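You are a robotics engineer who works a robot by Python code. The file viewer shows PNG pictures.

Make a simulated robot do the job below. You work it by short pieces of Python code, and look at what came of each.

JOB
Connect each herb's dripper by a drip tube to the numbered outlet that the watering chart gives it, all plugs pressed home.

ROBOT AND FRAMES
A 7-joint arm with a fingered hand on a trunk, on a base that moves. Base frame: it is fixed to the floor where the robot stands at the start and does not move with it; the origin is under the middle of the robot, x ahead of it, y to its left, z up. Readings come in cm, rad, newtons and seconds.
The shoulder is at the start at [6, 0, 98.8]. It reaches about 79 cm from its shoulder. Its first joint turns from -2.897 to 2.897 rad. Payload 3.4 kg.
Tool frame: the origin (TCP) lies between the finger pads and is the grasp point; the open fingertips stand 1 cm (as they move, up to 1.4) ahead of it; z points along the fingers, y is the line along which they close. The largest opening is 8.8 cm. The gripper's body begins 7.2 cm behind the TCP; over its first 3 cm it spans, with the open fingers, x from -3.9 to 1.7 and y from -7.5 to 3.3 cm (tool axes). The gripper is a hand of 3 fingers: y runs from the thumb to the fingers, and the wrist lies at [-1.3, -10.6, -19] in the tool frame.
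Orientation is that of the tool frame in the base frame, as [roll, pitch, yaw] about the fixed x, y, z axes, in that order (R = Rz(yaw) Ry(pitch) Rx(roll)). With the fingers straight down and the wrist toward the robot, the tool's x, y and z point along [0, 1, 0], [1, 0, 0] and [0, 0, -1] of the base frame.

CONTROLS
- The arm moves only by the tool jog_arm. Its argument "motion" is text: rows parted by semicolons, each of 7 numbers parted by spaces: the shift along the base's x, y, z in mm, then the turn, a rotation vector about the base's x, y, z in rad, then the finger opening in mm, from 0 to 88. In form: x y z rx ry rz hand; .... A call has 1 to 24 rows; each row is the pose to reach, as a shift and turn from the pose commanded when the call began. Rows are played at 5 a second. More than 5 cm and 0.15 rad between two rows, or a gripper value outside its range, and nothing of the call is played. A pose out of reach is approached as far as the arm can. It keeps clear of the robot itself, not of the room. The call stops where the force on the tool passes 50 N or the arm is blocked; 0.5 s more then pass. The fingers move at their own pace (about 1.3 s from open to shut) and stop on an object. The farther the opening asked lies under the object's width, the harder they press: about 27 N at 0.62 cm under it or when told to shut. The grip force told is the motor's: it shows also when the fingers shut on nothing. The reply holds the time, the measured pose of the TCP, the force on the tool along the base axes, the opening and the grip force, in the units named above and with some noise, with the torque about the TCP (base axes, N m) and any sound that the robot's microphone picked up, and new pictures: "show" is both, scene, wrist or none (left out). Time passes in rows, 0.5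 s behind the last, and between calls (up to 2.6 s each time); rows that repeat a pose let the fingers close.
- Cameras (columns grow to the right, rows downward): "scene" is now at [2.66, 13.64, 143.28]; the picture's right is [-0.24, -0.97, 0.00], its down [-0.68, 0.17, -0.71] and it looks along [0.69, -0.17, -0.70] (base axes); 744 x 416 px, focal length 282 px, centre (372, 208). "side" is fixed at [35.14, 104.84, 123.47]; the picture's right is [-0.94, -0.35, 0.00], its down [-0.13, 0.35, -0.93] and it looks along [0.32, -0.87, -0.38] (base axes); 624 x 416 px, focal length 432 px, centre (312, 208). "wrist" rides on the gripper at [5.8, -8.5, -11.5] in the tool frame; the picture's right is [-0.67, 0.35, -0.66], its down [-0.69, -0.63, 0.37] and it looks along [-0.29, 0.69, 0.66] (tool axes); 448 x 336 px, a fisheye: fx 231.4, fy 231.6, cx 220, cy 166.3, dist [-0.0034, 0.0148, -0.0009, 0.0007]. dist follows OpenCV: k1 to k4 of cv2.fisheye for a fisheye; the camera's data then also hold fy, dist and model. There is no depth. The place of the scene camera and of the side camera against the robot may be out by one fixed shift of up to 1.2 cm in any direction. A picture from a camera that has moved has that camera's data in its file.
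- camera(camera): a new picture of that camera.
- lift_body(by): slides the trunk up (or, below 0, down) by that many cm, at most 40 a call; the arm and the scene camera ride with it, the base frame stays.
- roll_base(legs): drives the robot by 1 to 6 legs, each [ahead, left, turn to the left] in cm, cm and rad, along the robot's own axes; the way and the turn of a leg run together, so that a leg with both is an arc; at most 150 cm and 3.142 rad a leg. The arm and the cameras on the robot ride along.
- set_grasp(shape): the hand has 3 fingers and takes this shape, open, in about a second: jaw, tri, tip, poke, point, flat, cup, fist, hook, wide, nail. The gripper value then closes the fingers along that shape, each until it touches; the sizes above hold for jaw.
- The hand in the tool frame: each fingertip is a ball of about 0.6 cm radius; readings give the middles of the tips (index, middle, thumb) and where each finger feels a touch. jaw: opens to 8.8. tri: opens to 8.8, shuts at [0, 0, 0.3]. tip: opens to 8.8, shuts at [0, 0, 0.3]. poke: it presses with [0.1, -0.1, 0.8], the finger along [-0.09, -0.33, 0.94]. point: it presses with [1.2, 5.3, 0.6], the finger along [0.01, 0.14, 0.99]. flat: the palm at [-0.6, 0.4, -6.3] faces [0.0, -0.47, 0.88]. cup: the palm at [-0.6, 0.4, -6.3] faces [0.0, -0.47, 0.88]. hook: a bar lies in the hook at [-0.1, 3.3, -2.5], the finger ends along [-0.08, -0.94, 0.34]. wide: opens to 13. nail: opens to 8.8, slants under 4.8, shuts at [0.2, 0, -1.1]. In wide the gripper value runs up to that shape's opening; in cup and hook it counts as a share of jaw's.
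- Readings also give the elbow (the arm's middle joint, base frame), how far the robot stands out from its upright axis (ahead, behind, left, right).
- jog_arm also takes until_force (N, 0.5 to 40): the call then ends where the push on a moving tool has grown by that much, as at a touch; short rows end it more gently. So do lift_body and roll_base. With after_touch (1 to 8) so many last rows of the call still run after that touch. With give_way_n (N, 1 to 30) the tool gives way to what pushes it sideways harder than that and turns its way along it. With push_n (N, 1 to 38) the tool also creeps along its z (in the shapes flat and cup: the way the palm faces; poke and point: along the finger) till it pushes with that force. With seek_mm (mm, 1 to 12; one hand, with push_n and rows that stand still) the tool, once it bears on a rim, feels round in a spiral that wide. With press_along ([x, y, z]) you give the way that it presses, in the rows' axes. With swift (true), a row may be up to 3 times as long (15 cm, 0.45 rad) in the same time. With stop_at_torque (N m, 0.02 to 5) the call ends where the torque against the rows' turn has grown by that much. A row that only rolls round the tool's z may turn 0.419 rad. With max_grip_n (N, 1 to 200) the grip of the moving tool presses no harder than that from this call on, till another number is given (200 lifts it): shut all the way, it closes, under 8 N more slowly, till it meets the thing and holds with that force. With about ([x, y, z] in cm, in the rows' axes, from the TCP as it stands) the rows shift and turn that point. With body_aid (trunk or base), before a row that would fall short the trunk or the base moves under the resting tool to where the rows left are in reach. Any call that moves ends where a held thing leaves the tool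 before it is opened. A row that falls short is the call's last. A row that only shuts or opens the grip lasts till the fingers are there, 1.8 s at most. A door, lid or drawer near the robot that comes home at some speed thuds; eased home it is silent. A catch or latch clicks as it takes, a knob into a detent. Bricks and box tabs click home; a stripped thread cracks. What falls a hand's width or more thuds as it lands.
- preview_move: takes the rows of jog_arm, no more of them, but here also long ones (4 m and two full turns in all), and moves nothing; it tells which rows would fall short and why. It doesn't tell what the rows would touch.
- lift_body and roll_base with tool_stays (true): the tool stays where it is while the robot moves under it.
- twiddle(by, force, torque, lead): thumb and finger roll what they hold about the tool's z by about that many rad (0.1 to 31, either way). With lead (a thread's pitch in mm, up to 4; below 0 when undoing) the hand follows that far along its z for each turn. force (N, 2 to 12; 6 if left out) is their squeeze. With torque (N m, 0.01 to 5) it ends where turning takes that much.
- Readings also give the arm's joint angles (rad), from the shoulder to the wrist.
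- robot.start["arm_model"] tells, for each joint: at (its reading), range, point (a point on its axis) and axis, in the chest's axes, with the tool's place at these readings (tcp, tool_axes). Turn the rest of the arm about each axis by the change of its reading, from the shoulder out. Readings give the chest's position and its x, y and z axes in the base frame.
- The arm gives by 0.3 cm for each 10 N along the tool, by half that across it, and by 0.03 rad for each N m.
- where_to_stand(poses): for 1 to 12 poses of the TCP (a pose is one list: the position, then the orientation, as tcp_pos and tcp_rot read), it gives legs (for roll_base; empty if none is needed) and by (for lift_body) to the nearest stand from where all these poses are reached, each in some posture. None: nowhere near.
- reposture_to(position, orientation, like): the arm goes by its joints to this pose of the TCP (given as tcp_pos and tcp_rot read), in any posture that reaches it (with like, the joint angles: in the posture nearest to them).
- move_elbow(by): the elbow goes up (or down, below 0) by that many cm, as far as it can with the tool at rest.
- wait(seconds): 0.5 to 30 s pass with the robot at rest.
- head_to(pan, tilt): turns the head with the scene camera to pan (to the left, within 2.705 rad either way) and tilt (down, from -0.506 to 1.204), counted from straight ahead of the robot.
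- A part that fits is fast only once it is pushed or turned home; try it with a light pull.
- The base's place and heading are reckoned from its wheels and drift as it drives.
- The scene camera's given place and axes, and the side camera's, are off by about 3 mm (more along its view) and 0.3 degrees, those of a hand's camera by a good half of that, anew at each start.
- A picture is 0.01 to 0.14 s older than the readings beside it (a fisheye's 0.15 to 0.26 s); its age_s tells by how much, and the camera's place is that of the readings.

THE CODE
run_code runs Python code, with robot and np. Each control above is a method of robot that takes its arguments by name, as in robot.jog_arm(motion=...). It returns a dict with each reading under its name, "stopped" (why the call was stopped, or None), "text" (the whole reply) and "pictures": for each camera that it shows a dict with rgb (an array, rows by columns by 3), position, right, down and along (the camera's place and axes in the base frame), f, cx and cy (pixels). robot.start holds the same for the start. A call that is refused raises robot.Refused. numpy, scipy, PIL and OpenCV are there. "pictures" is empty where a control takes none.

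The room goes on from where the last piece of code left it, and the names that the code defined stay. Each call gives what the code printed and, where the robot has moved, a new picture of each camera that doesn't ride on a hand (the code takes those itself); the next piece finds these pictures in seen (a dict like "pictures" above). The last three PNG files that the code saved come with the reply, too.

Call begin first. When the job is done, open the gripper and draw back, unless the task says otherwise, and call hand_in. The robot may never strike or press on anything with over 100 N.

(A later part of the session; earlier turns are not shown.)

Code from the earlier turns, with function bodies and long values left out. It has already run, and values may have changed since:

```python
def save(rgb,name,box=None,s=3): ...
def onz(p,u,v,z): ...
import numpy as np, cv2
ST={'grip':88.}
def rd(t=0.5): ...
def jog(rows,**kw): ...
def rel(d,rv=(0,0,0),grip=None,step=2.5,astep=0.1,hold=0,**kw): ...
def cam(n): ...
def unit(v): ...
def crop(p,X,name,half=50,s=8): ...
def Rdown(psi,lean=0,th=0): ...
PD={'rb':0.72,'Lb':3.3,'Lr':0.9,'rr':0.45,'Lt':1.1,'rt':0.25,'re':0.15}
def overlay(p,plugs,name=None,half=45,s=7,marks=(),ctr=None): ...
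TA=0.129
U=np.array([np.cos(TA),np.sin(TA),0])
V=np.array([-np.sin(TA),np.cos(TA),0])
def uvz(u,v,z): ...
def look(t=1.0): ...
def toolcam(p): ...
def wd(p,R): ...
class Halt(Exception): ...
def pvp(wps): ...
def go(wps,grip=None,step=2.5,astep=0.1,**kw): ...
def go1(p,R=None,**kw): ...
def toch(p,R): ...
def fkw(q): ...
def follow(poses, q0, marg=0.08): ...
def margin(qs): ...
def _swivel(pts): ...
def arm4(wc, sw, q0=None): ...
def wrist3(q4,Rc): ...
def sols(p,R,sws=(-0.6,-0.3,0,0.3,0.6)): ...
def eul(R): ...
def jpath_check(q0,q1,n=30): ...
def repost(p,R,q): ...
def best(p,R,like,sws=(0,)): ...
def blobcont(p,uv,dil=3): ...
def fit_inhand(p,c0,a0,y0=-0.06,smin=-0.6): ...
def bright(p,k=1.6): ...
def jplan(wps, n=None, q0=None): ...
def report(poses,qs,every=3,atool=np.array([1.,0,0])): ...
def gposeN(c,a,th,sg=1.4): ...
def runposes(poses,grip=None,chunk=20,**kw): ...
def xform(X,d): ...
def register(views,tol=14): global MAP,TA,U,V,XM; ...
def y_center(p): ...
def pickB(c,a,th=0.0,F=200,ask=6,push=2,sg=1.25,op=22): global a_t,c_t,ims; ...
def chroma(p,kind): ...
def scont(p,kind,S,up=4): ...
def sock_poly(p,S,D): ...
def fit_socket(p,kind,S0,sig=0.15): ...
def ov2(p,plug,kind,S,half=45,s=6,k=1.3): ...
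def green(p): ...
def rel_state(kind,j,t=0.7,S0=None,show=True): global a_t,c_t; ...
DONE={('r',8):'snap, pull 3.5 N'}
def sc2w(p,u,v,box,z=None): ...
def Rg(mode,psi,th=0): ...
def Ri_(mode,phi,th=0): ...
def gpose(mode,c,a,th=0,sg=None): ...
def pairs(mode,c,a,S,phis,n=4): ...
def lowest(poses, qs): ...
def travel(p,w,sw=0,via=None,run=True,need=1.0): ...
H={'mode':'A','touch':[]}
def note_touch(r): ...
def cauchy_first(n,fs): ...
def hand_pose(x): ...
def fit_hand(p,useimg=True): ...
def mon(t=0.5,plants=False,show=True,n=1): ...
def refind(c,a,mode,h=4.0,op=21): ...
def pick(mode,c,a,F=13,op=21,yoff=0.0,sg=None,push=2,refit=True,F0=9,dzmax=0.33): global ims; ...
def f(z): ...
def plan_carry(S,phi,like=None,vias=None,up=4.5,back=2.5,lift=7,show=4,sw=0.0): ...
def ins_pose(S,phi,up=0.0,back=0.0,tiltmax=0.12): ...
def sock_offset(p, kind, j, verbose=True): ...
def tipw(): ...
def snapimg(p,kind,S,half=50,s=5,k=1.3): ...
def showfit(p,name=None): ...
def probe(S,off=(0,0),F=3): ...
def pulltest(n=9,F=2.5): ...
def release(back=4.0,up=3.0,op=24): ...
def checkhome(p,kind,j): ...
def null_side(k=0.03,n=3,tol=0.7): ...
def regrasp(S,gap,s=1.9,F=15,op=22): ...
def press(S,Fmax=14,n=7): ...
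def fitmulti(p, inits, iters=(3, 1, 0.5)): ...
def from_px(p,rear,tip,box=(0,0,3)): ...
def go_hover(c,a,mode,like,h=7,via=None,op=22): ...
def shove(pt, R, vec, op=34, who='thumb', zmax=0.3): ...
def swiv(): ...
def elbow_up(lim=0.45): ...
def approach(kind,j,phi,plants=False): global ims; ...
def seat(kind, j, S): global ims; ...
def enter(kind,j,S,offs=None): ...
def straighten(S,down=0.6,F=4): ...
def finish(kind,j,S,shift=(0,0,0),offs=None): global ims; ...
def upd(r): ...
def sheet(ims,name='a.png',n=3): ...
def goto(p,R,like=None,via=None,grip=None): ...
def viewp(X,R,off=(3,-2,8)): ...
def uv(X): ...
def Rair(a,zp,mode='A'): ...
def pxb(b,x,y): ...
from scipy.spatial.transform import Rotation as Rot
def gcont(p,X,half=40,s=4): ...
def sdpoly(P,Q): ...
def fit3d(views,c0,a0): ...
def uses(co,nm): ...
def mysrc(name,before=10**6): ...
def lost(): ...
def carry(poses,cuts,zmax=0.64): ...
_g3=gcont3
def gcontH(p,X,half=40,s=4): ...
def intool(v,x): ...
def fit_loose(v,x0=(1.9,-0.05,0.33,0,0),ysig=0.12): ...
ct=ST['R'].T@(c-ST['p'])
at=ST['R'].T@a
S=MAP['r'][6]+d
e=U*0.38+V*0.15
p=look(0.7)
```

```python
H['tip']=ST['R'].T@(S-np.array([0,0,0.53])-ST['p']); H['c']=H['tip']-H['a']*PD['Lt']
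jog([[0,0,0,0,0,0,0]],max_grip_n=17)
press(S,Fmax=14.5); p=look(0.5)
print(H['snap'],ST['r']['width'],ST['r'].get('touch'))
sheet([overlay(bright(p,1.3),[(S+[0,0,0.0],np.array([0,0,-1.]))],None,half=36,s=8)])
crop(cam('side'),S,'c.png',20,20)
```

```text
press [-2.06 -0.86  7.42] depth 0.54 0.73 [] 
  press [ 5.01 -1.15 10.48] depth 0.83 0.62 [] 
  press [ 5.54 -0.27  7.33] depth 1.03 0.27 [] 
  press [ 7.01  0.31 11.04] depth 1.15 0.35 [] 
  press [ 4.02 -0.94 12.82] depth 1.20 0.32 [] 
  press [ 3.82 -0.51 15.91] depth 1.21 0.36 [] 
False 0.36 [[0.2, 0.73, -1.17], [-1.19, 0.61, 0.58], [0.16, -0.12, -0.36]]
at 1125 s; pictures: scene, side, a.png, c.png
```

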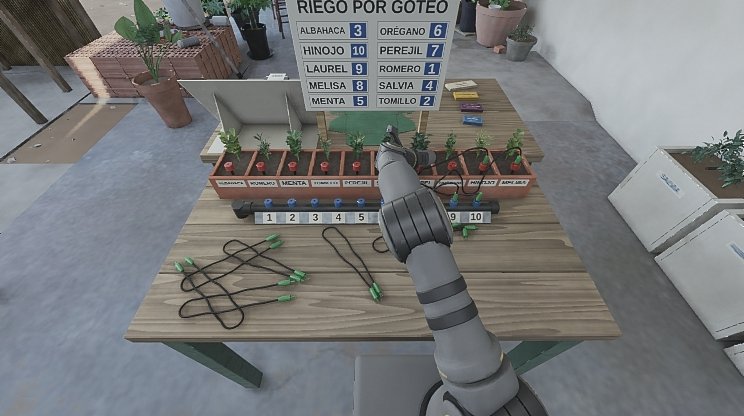

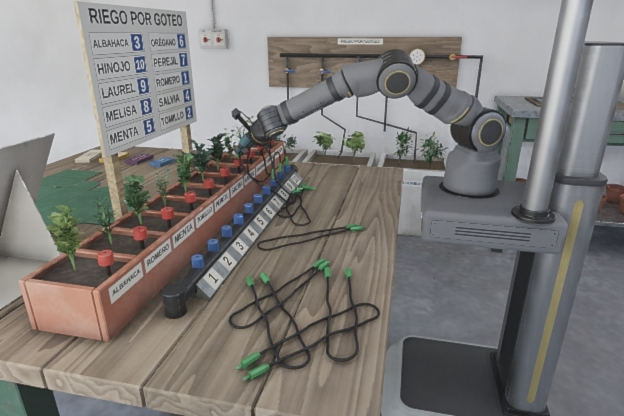

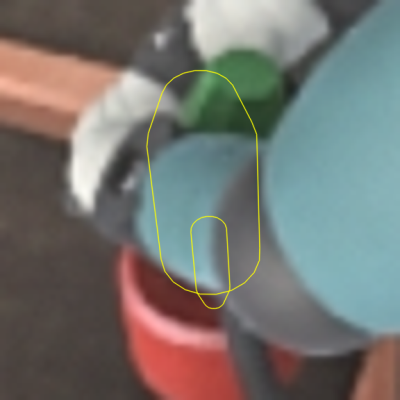

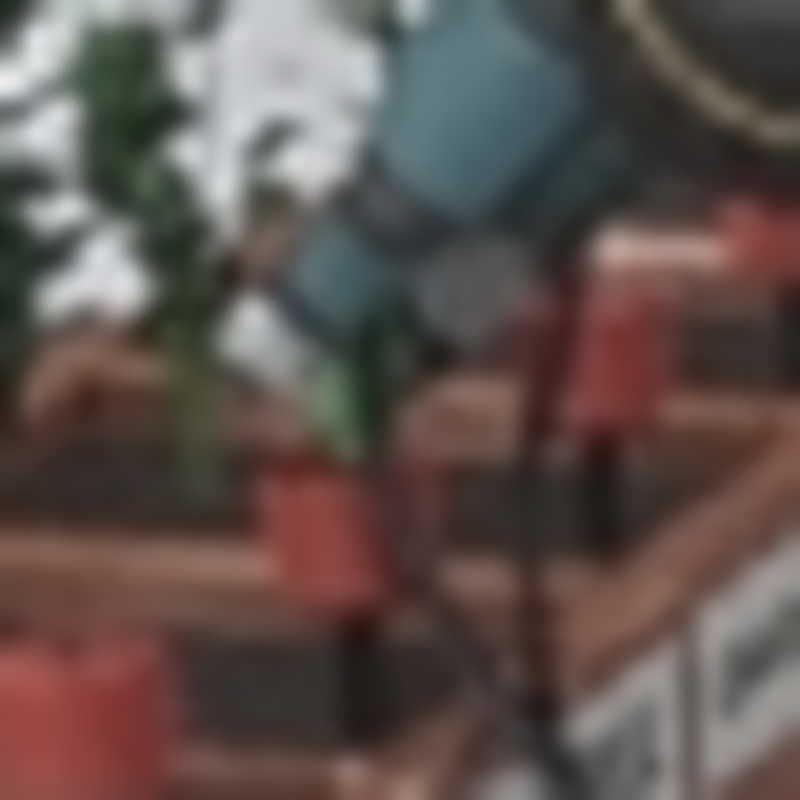

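```python
r=jog([[0,0,2.0,0,0,0,0],[0,0,3.5,0,0,0,0],[0,0,3.5,0,0,0,0]]); print(r.get('mean force'))
r=jog([[0,0,0,0,0,0,26]]*4); print(r['width'],r.get('touch'),r.get('mean force'))
rel(np.array([0,0,3.])-U*0.3,step=0.8); 
Xp=S+[0,0,1.5]
R1=Ri_('A',TA+0.0,0.35); p1=viewp(Xp,R1,(-1.5,-3,8)); print(uv(p1),pvp([(p1,R1)]))
go([(ST['p']+np.array([0,0,1.5])-U*2,ST['R']),(p1,R1)]); va=look()
sheet([overlay(bright(va,1.3),[(S+[0,0,0.0],np.array([0,0,-1.]))],None,half=45,s=8)])
crop(cam('side'),S,'c.png',20,20)
```

```text
[3.0, 0.0, 10.3]
2.73 None [1.13, 0.25, 0.46]
[ 88.3  -16.28  96.22] every row is in reach
at 1132 s; pictures: scene, side, a.png, c.png
```

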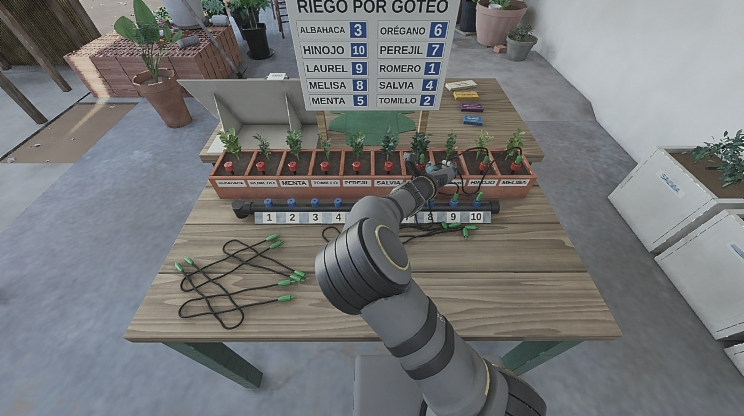

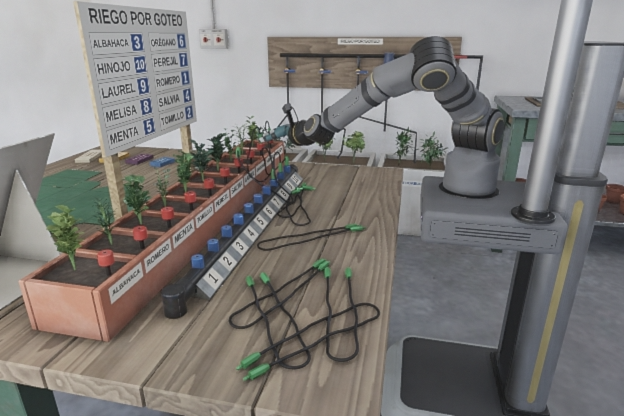

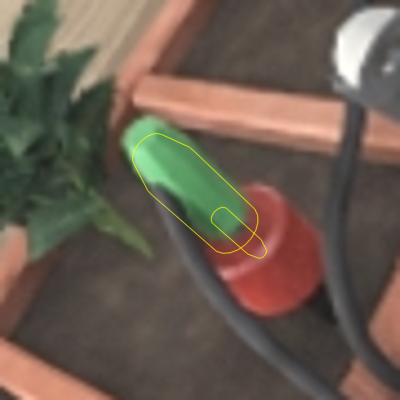

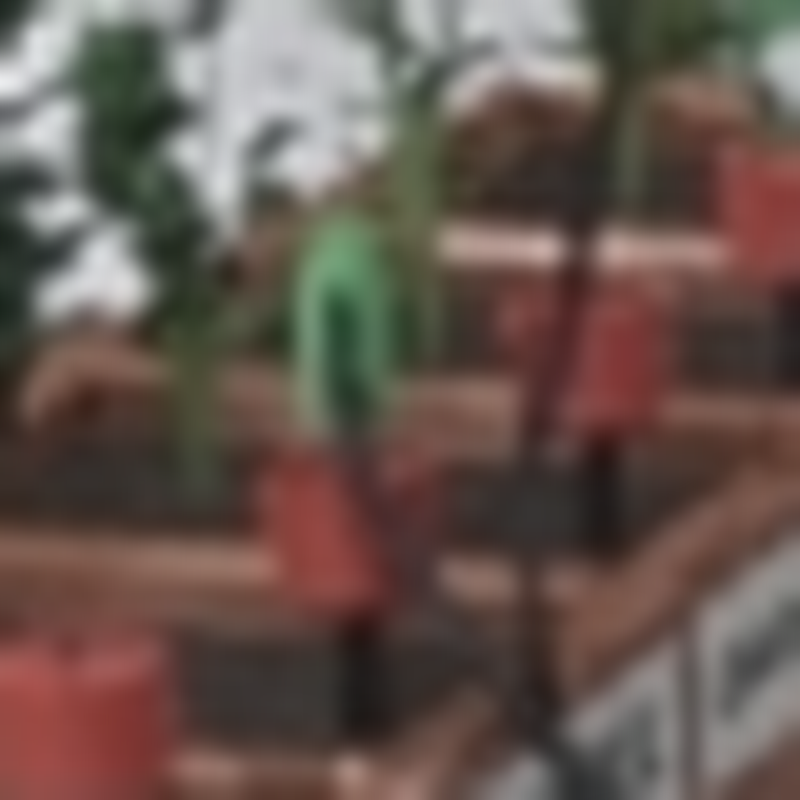

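```python
FP=unit(np.array([-0.09,-0.33,0.94])); PT=np.array([0.1,-0.1,0.8])
def Rpoke(psi,dirn=(0,0,-1)):
    R0=Rdown(psi,0); f=R0@FP; d=unit(np.array(dirn,float)); ax=np.cross(f,d); return Rot.from_rotvec(unit(ax)*np.arcsin(np.linalg.norm(ax))).as_matrix()@R0
top=S+[0,0,3.4]
for psi in (-1.45,-1.9,-2.3):
    Rp=Rpoke(psi); tp=top-Rp@PT; print(psi,wd(tp,Rp),[(s[0],s[1]) for s in sols(tp,Rp,(0,))])
Rp=Rpoke(-1.9); hp=top+[0,0,5]-Rp@PT
goto(hp,Rp,via=(ST['p']+hp)/2+[0,0,3])
r=robot.set_grasp(shape='poke'); ST['grip']=88; vb=look(); print(ST['r']['fingertips'],ST['r']['width'],ST['q'])
gcont3=gcontH
c,a=fit3d([va,vb],S+[0,0,0.4],np.array([0,0,-1.])); print(c-S,a,c-a*2.96-S)
gcont3=_g3
sheet([overlay(bright(v,1.3),[(c,a)],None,half=35,s=6) for v in (va,vb)]+[vb['rgb']],'a.png')
```

```text
-1.45 47.6428489854856 [(array([ 0.05,  0.64,  0.  ,  1.44,  0.89,  0.13, -0.84]), 0), (array([ 0.05,  0.64,  0.  ,  1.44, -2.26, -0.13,  2.3 ]), 0)]
-1.9 48.18725092332994 [(array([-0.11,  0.66,  0.  ,  1.4 , -1.22,  0.42,  1.58]), 0), (array([-0.11,  0.66,  0.  ,  1.4 ,  1.92, -0.42, -1.56]), 0)]
-2.3 52.063481446842886 [(array([-0.21,  0.82,  0.  ,  1.12, -1.11,  0.89,  1.71]), 0), (array([-0.21,  0.82,  0.  ,  1.12,  2.03, -0.89, -1.43]), 0)]
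goto q [-0.49  0.66 -0.57  1.34 -0.34  0.36  0.93] -0.35 1.2285802138278994
travel rows 20 clear 3.3 end [96.   -1.62 99.75]
[[0.19, 0.17, 0.3], [-0.82, -0.33, -3.89], [0.47, -0.17, -3.38]] 0.0 [-0.65  0.75 -0.84  1.33  0.13  0.36  0.6 ]
fit3d shift [ 0.16 -0.14  0.08  0.14 -0.01  0.07] med res 0.44
[ 0.16 -0.14  0.48] [ 0.13 -0.05 -0.99] [-0.22  0.02  3.41]
at 1141 s; pictures: scene, side, a.png
```

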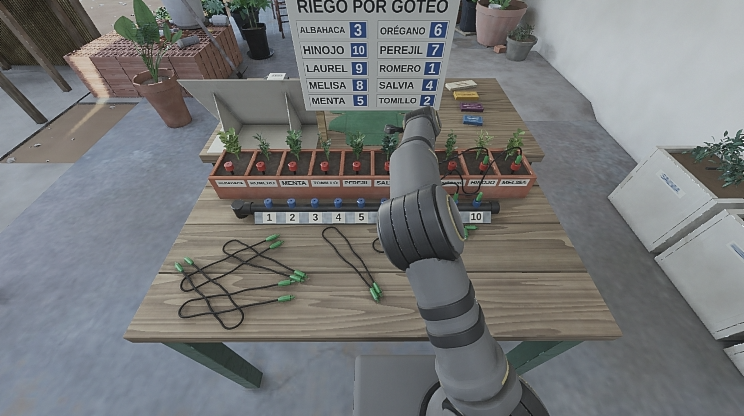

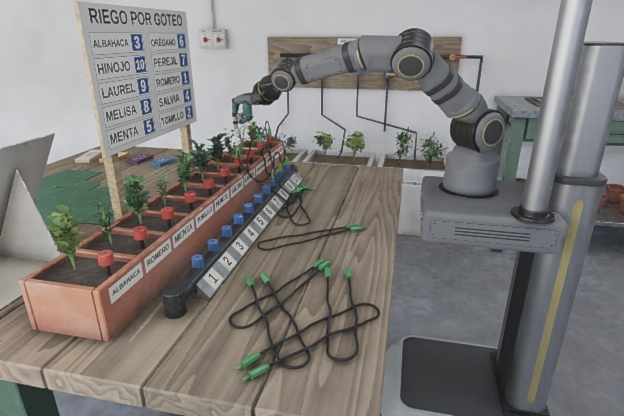

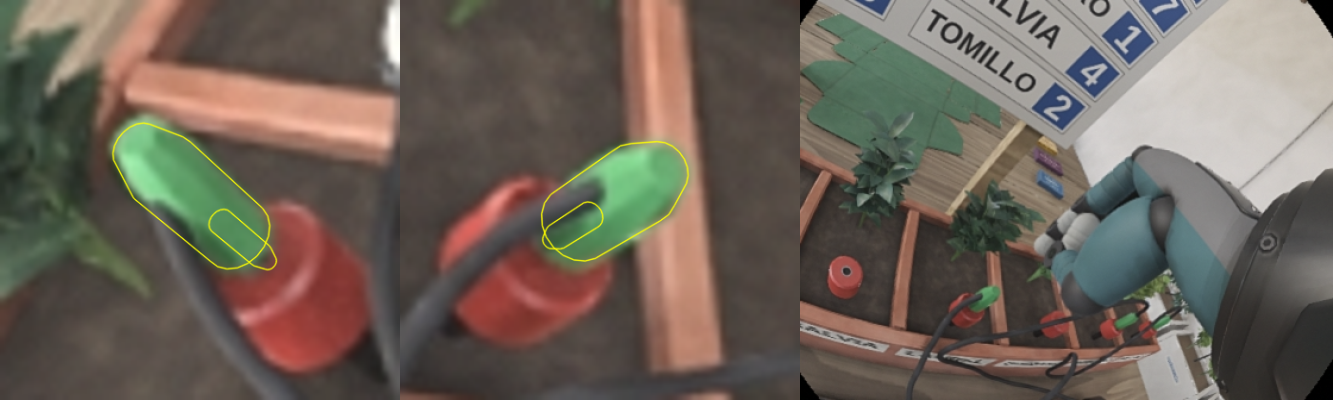

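```python
FT=np.mean([rd(0.5)['fingertips'][0] for i in range(4)],0); print(FT)
top=S+np.array([-0.12,0,3.42])
look(0.5); Rp=ST['R']
e=top+[0,0,0.6+1.0]-(ST['p']+Rp@FT); rel(e,step=1.0); look(0.8)
e=top+[0,0,0.6+0.4]-(ST['p']+ST['R']@FT); print(e)
r=jog([[e[0]*10,e[1]*10,e[2]*10,0,0,0,88]]*2+[[e[0]*10,e[1]*10,e[2]*10-0.6*(i+1),0,0,0,88] for i in range(14)],until_force=2); p=look(0.5)
t_=ST['r'].get('touch'); print(t_,ST['r']['mean force'],ST['p']+ST['R']@FT-top)
if t_ and t_[0]: print('contact-top',ST['p']+ST['R']@np.array(t_[0])-top)
crop(bright(p,1.3),top,'a.png',35,8); crop(cam('side'),S,'c.png',20,20)
```

```text
[0.19 0.17 0.3 ]
[ 0.09  0.   -0.58]
[[0.27, 0.23, 0.95], None, None] [0.43, -0.13, 2.0] [0.05 0.09 0.5 ]
contact-top [ 0.35  0.13 -0.08]
at 1150 s; pictures: scene, side, a.png, c.png
```

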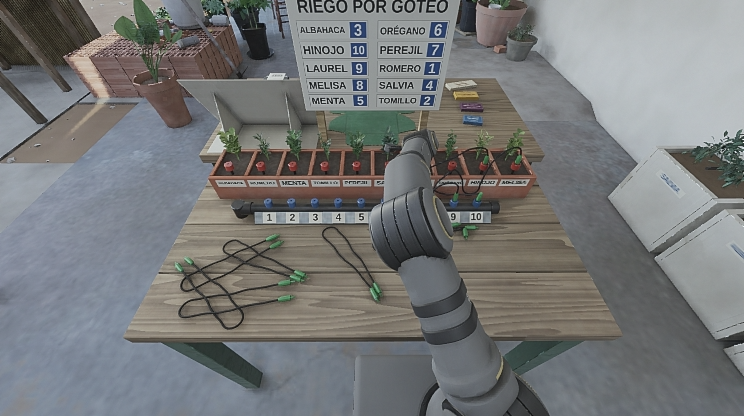

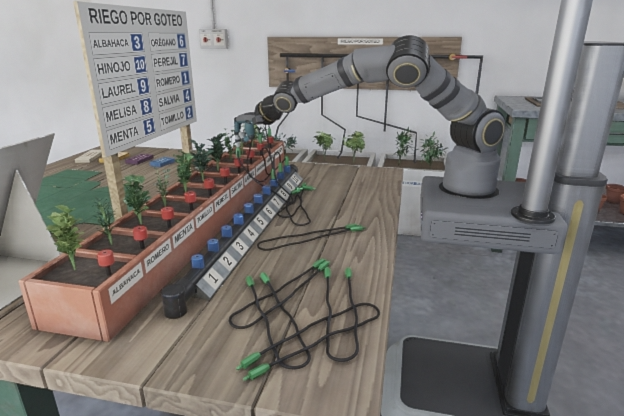

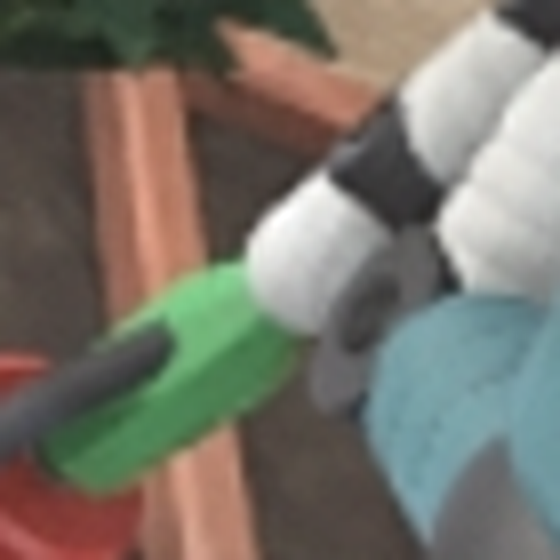

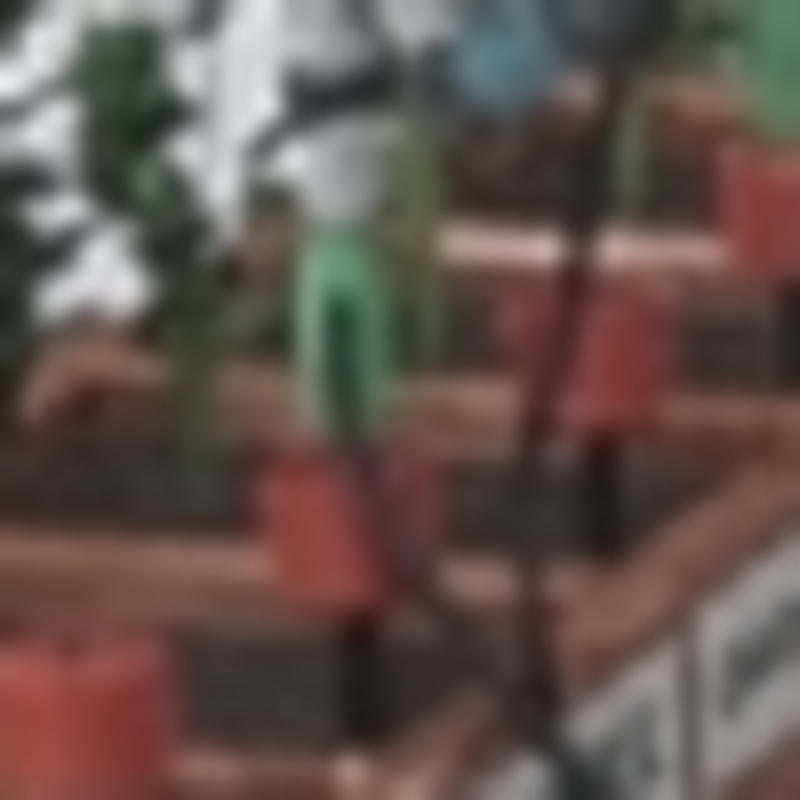

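```python
def poke_press(Fmax=20,n=9):
    f=np.array(ST['r']['mean force']); z0=ST['p'][2]; H['snap']=False
    for i in range(n):
        k=0.15 if np.hypot(*f[:2])>1.0 else 0
        r=jog([[f[0]*k,f[1]*k,-0.8,0,0,0,88],[f[0]*k,f[1]*k,-1.8,0,0,0,88]],until_force=15); rr=rd(0.5); f=np.array(rr['mean force'])
        print('  poke',f,'down %.2f'%(z0-ST['p'][2]),rr.get('touch'),rr['fingertips'][0])
        if H.get('snap') or f[2]>Fmax or not rr.get('touch'): break
    return H.get('snap')
print(poke_press()); p=look(0.5)
crop(bright(p,1.3),top,'a.png',35,8); crop(cam('side'),S,'c.png',20,20)
```

```text
poke [0.53 0.15 4.1 ] down -0.04 [[0.16, 0.33, 0.82], None, None] [0.22, 0.13, 0.31]
  poke [0.23 0.81 8.08] down -0.05 [[0.2, 0.25, 0.94], None, None] [0.17, -0.09, 0.28]
  poke [0.51 0.4  8.13] down 0.01 [[0.18, 0.28, 0.85], None, None] [0.18, 0.1, 0.32]
  poke [ 0.36 -0.08 11.01] down 0.14 [[0.23, 0.23, 0.89], None, None] [0.18, 0.1, 0.32]
   ** heard snap 1156.0
  poke [0.91 0.17 7.64] down 0.47 [[0.33, 0.16, 0.78], None, None] [0.31, 0.01, 0.22]
True
at 1157 s; pictures: scene, side, a.png, c.png
```

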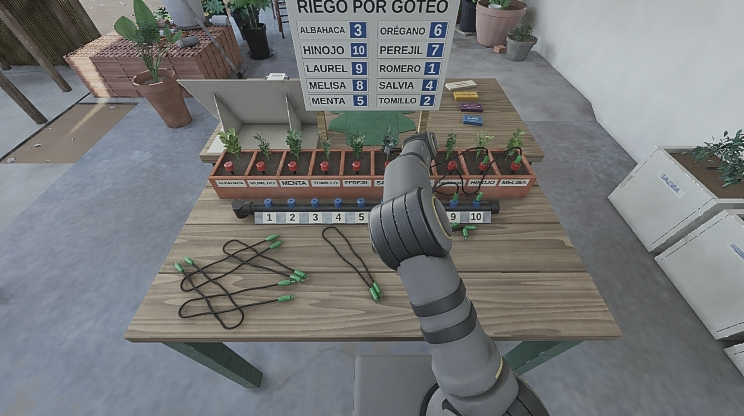

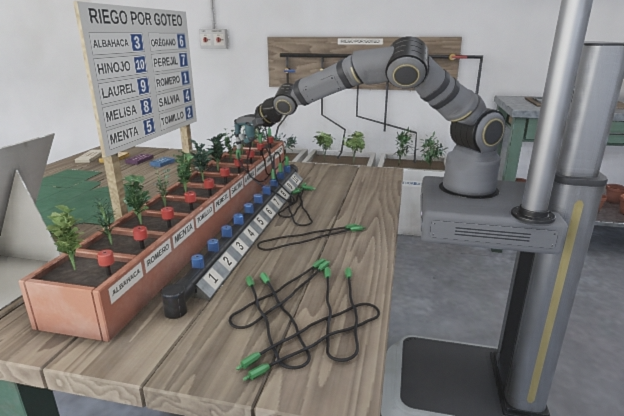

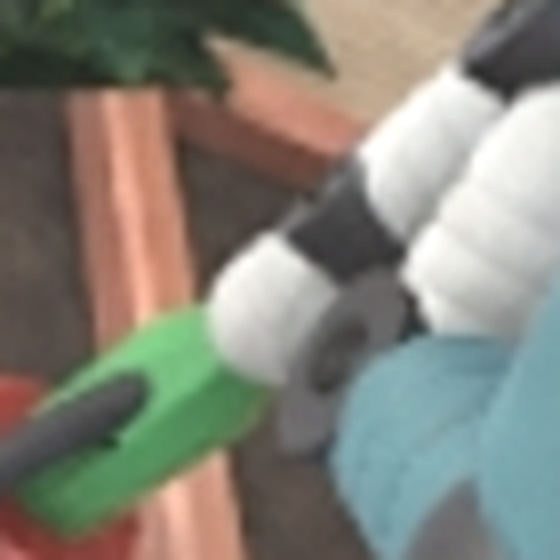

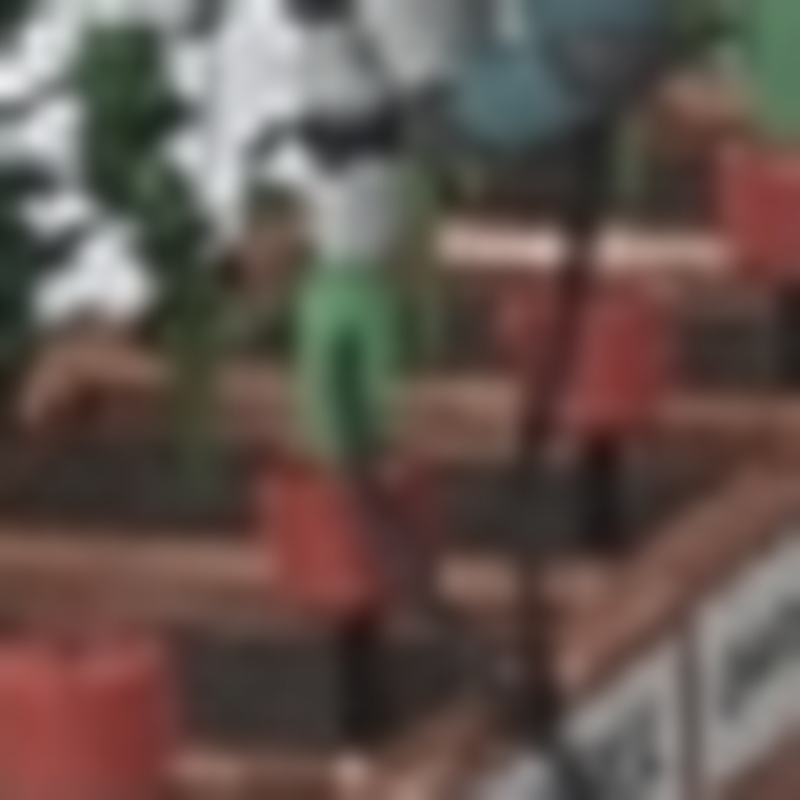

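```python
rel([0,0,5],step=1.5); p=look(); im=checkhome(p,'r',6); DONE[('r',6)]='snap (poke), gap %s'%H['gap']
rel(-U*12+np.array([0,0,3.]))
r=robot.set_grasp(shape='jaw'); ST['grip']=88; jog([[0,0,0,0,0,0,24]]*3); look()
R=Rdown(-1.44,0.0); p=uvz(73,-22,95)
v1=goto(p,R,via=uvz(77,-18,101),grip=24); print(ST['r']['fingertips'])
save(bright(v1,1.3)['rgb'],'a.png',(0,0,336,336),4); sheet([im],'b.png')
```

```text
gap of r 6 = -0.05
goto q [ 1.74  0.33  1.56  2.12 -0.39  0.4   0.02] 0.35 0.44232363748197834
travel rows 9 clear 12.9 end [ 75.15 -12.89  95.  ]
[[0.48, 1.8, 0.33], [-0.88, 1.79, 0.3], [-0.04, -1.84, 0.23]]
at 1170 s; pictures: scene, side, a.png, b.png
```

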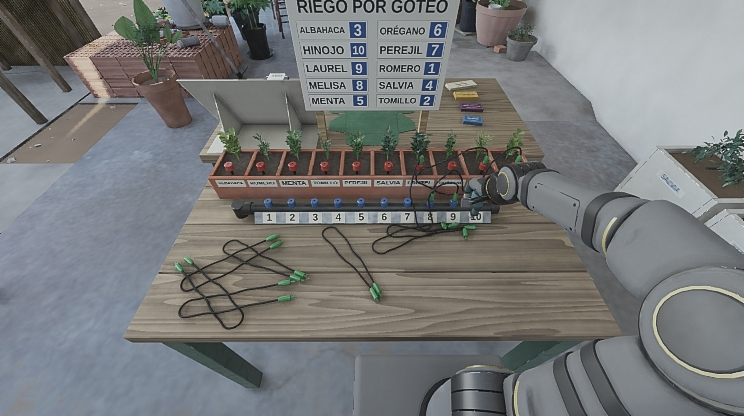

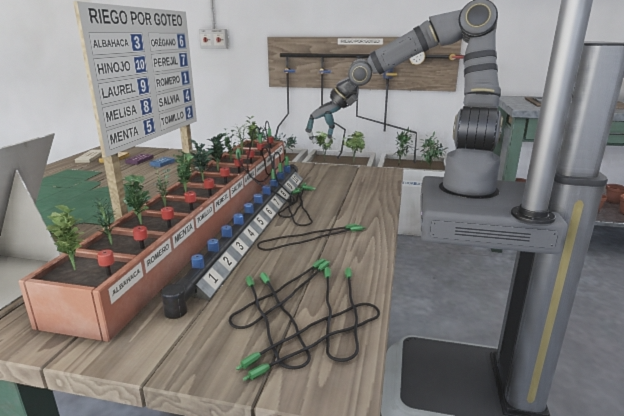

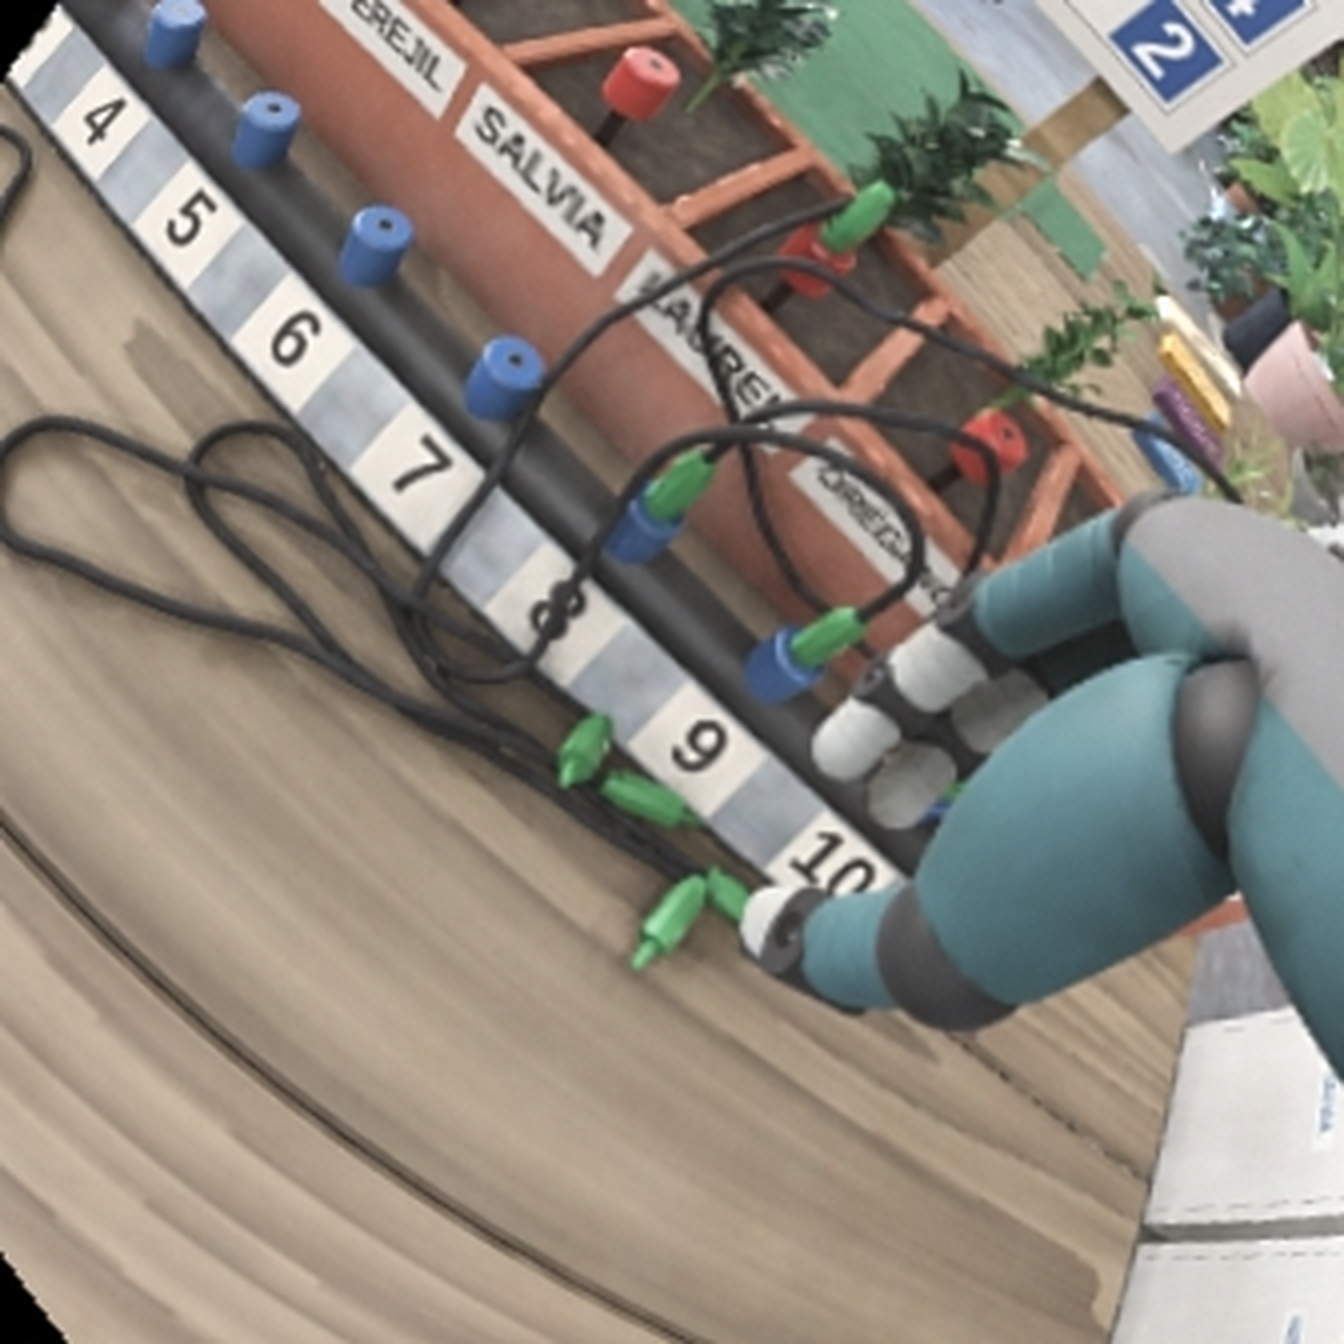

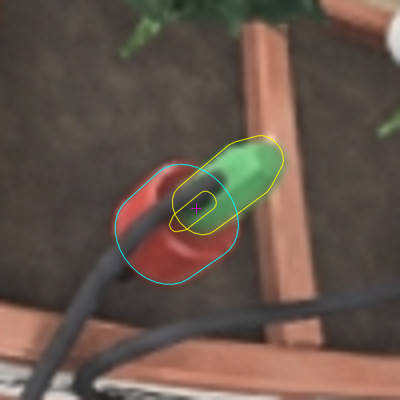

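```python
X=onz(v1,380/4,620/4,78.5); print(uv(X))
R=Rdown(-1.44,0.0); p=viewp(X,R,(6,-3.5,11)); print(uv(p))
go1(p,R); v2=look()
b2=crop(bright(v2,1.6),X,'a.png',100,6)
print(b2)
```

```text
[ 78.45 -12.19  78.5 ]
[ 82.   -18.16  89.5 ]
(-19, 117, 6)
at 1173 s; pictures: scene, side, a.png
```

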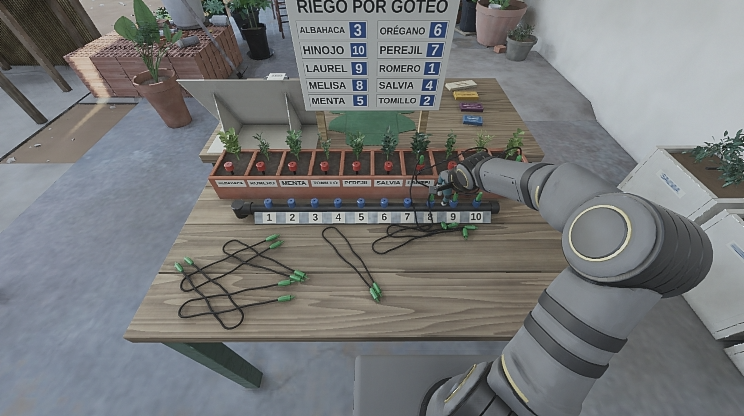

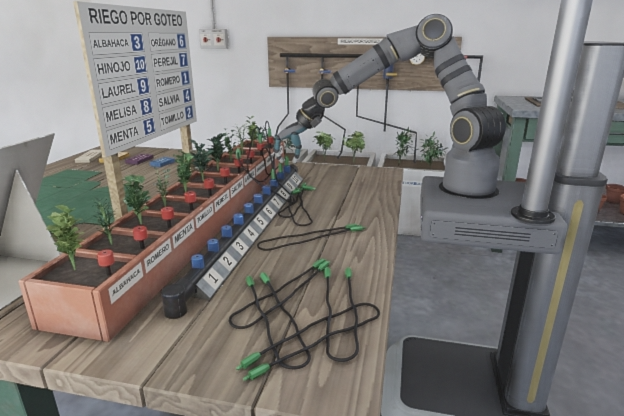

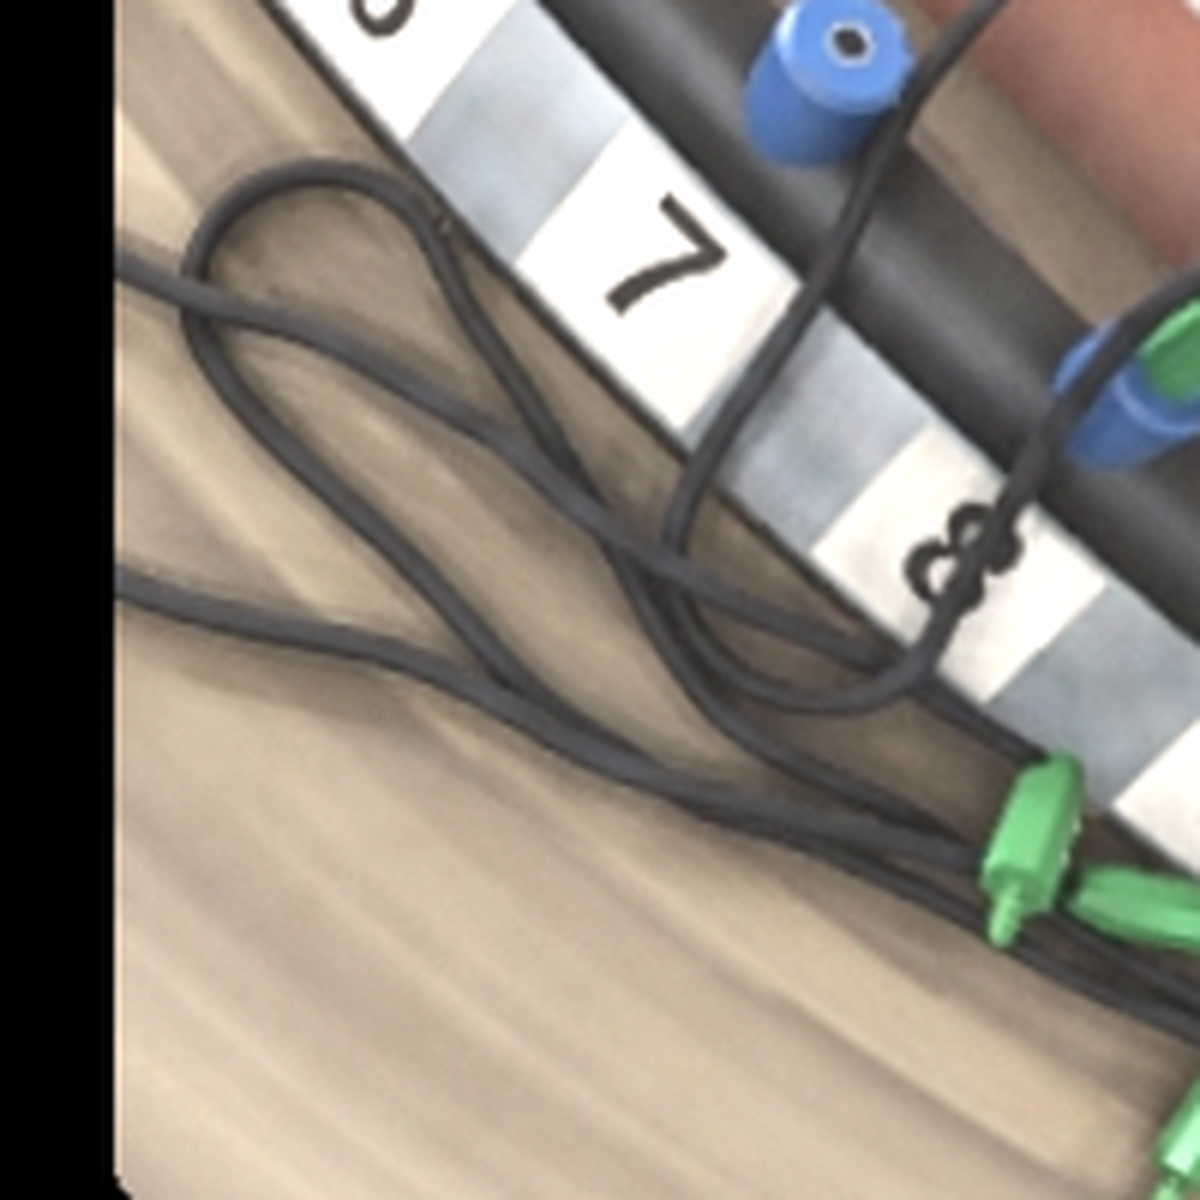

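```python
rel(-U*6+np.array([0,0,5.]))
r=robot.set_grasp(shape='poke'); ST['grip']=88; look()
SCp=cam('scene'); box=(310,190,7); save(SCp['rgb'],'a.png',(310,190,490,320),7)
X=onz(v1,50/4,480/4,78.2); print(uv(X), uv(onz(v1,0,490/4,78.2)))
print(mysrc('sc2w'))
```

```text
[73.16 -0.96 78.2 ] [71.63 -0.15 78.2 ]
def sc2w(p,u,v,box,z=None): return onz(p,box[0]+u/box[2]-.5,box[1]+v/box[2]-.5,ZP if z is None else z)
at 1177 s; pictures: scene, side, a.png
```

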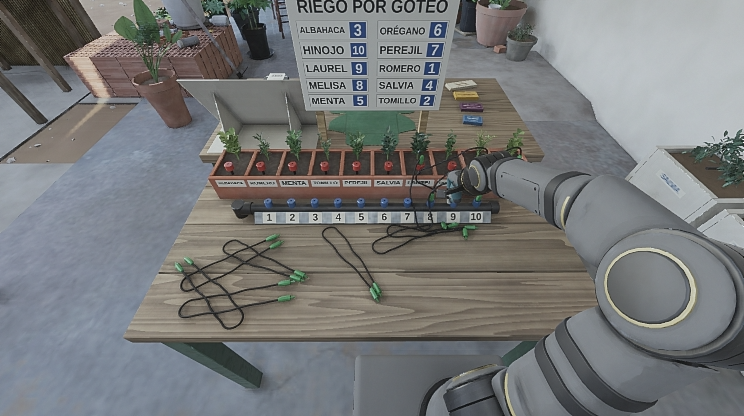

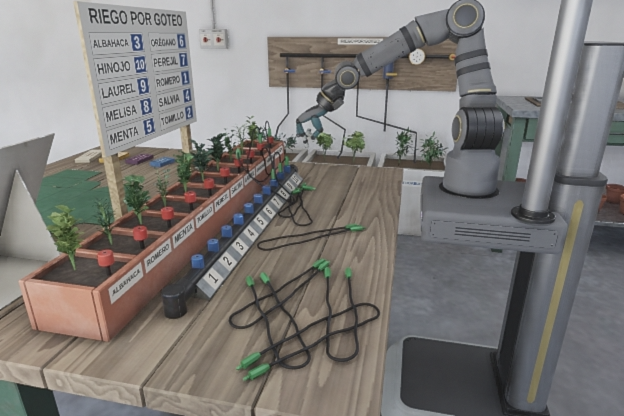

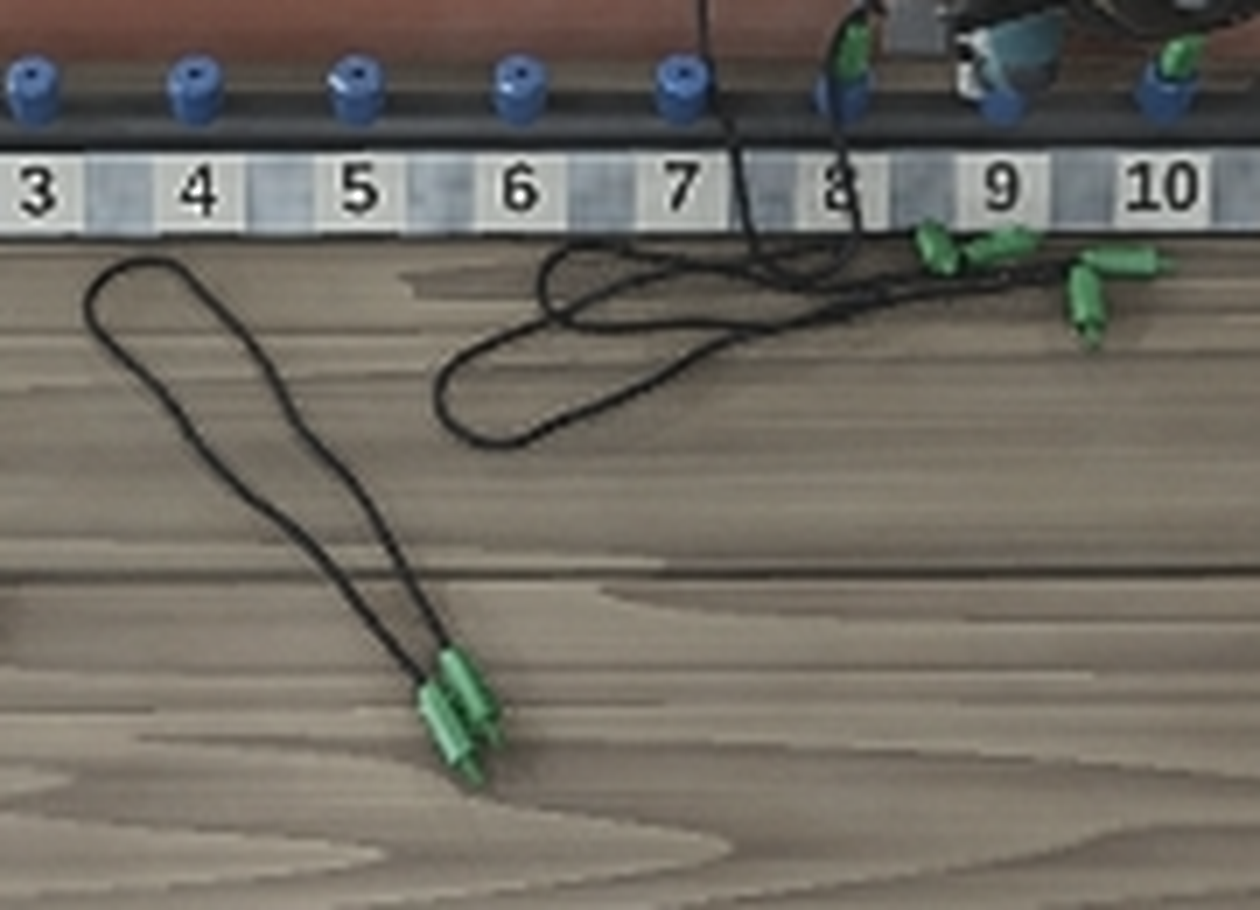

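```python
ZT=77.9
def drag_plan(pts,n=3):
    out=[]
    for psi in np.arange(-3.1,3.15,0.35):
        Rp=Rpoke(psi); P=[np.r_[q[:2],ZT+0.7]-Rp@FT for q in pts]; P=[P[0]+[0,0,8]]+P+[P[-1]+[0,0,6]]
        for q0,sw,m in sols(P[0],Rp,(0,)):
            ok=True; q=q0; mm=m
            for p_ in P[1:]:
                S_=[s for s in sols(p_,Rp,(0,)) if np.abs(s[0][4:]-q[4:]).max()<1.0]
                if not S_: ok=False; break
                q=S_[0][0]; mm=min(mm,S_[0][2],abs(q[5]))
            wu=(P[1]+Rp@np.array([-1.3,-10.6,-19]))@U
            if ok: out.append((np.abs(q0[4:]-ST['q'][4:]).sum()*0.4+4*max(0,0.45-mm)+0.3*max(0,wu-78),round(psi,2),q0,round(mm,2)))
    out.sort(key=lambda x:x[0])
    for o in out[:n]: print(o)
    return out
def drag(pts,psi,like,via=None,F=5,up=5):
    Rp=Rpoke(psi); P=[np.r_[q[:2],ZT+0.7]-Rp@FT for q in pts]
    if np.linalg.norm(ST['p']-P[0])>9 or Rot.from_matrix(Rp@ST['R'].T).magnitude()>0.3: goto(P[0]+[0,0,6],Rp,like=like,via=via)
    go1(P[0]+[0,0,1.2],Rp,step=1.5); v=look(0.7); d=P[0]-ST['p']; g=ST['grip']
    im=overlay(bright(v,1.3),[],half=70,s=4,marks=[np.r_[pts[0][:2],ZT]],ctr=np.r_[pts[0][:2],ZT])
    r=jog([[d[0]*10,d[1]*10,-5,0,0,0,g]]+[[d[0]*10,d[1]*10,-5-1.0*(i+1),0,0,0,g] for i in range(13)],until_force=2); look(0.5); dz=ST['p'][2]-P[0][2]
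    print('touch dz %.2f'%dz,r.get('touch'),ST['r']['mean force'])
    if dz>0.3: rel([0,0,3]); sheet([im]); raise Halt('on something')
    z=ST['p'][2]+0.1+max(0,ST['r']['mean force'][2])*0.03; rel([0,0,z-ST['p'][2]])
    for p_ in P[1:]:
        r=rel(np.r_[p_[:2],z]-ST['p'],step=0.8,until_force=F); look(0.5); print(uv(ST['p']+ST['R']@FT),ST['r']['mean force'],r['stopped'])
        if r['stopped']: break
    rel([0,0,up],step=1.5); return im
pts=[uvz(72.5,-2,0),uvz(66,-3,0),uvz(60,-9,0),uvz(55,-17,0),uvz(54,-24,0)]
print(uv(sc2w(SCp,490,400,box,78.1)),ST['q'])
o=drag_plan(pts)
```

```text
[73.16 -0.21 78.1 ] [-1.81 -0.32 -1.86  2.04 -0.52  0.41  0.25]
(np.float64(2.1082950832212144), np.float64(0.05), array([ 0.11,  0.65,  0.  ,  1.72, -2.07, -1.24,  0.94]), np.float64(0.31))
(np.float64(2.3673334940929336), np.float64(-0.3), array([ 0.12,  0.48,  0.  ,  2.  , -1.8 , -0.99,  0.91]), np.float64(0.19))
(np.float64(2.724282448941172), np.float64(0.05), array([ 0.11,  0.65,  0.  ,  1.72,  1.07,  1.24, -2.2 ]), np.float64(0.26))
at 1177 s; pictures: none, as the robot has not moved
```

```python
pts[0]=uvz(72.8,-1.2,0)
im=drag(pts,0.05,[-2.07,-1.24,0.94]); sheet([im],'b.png'); print(ST['q'])
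SCp=cam('scene'); box=(310,190,6); save(SCp['rgb'],'a.png',(310,190,520,350),6)
```

```text
goto q [ 0.09  0.7   0.    1.7  -2.05 -1.21  0.91] 0 0.798374572964409
travel rows 18 clear 9.6 end [72.62  7.48 84.81]
touch dz -0.19 [[0.21, 0.12, 0.77], None, None] [-0.04, 0.14, 0.89]
[66.05 -3.   78.49] [-0.04, -0.13, 0.04] None
[60.   -9.02 78.5 ] [-0.14, 1.1, 1.88] None
[ 54.91 -16.99  78.54] [0.29, 0.29, 0.92] None
[ 54.16 -23.98  78.57] [-0.21, 0.5, 0.39] None
[-1.36 -1.04 -2.05  2.02 -0.15  1.25 -2.  ]
at 1208 s; pictures: scene, side, b.png, a.png
```

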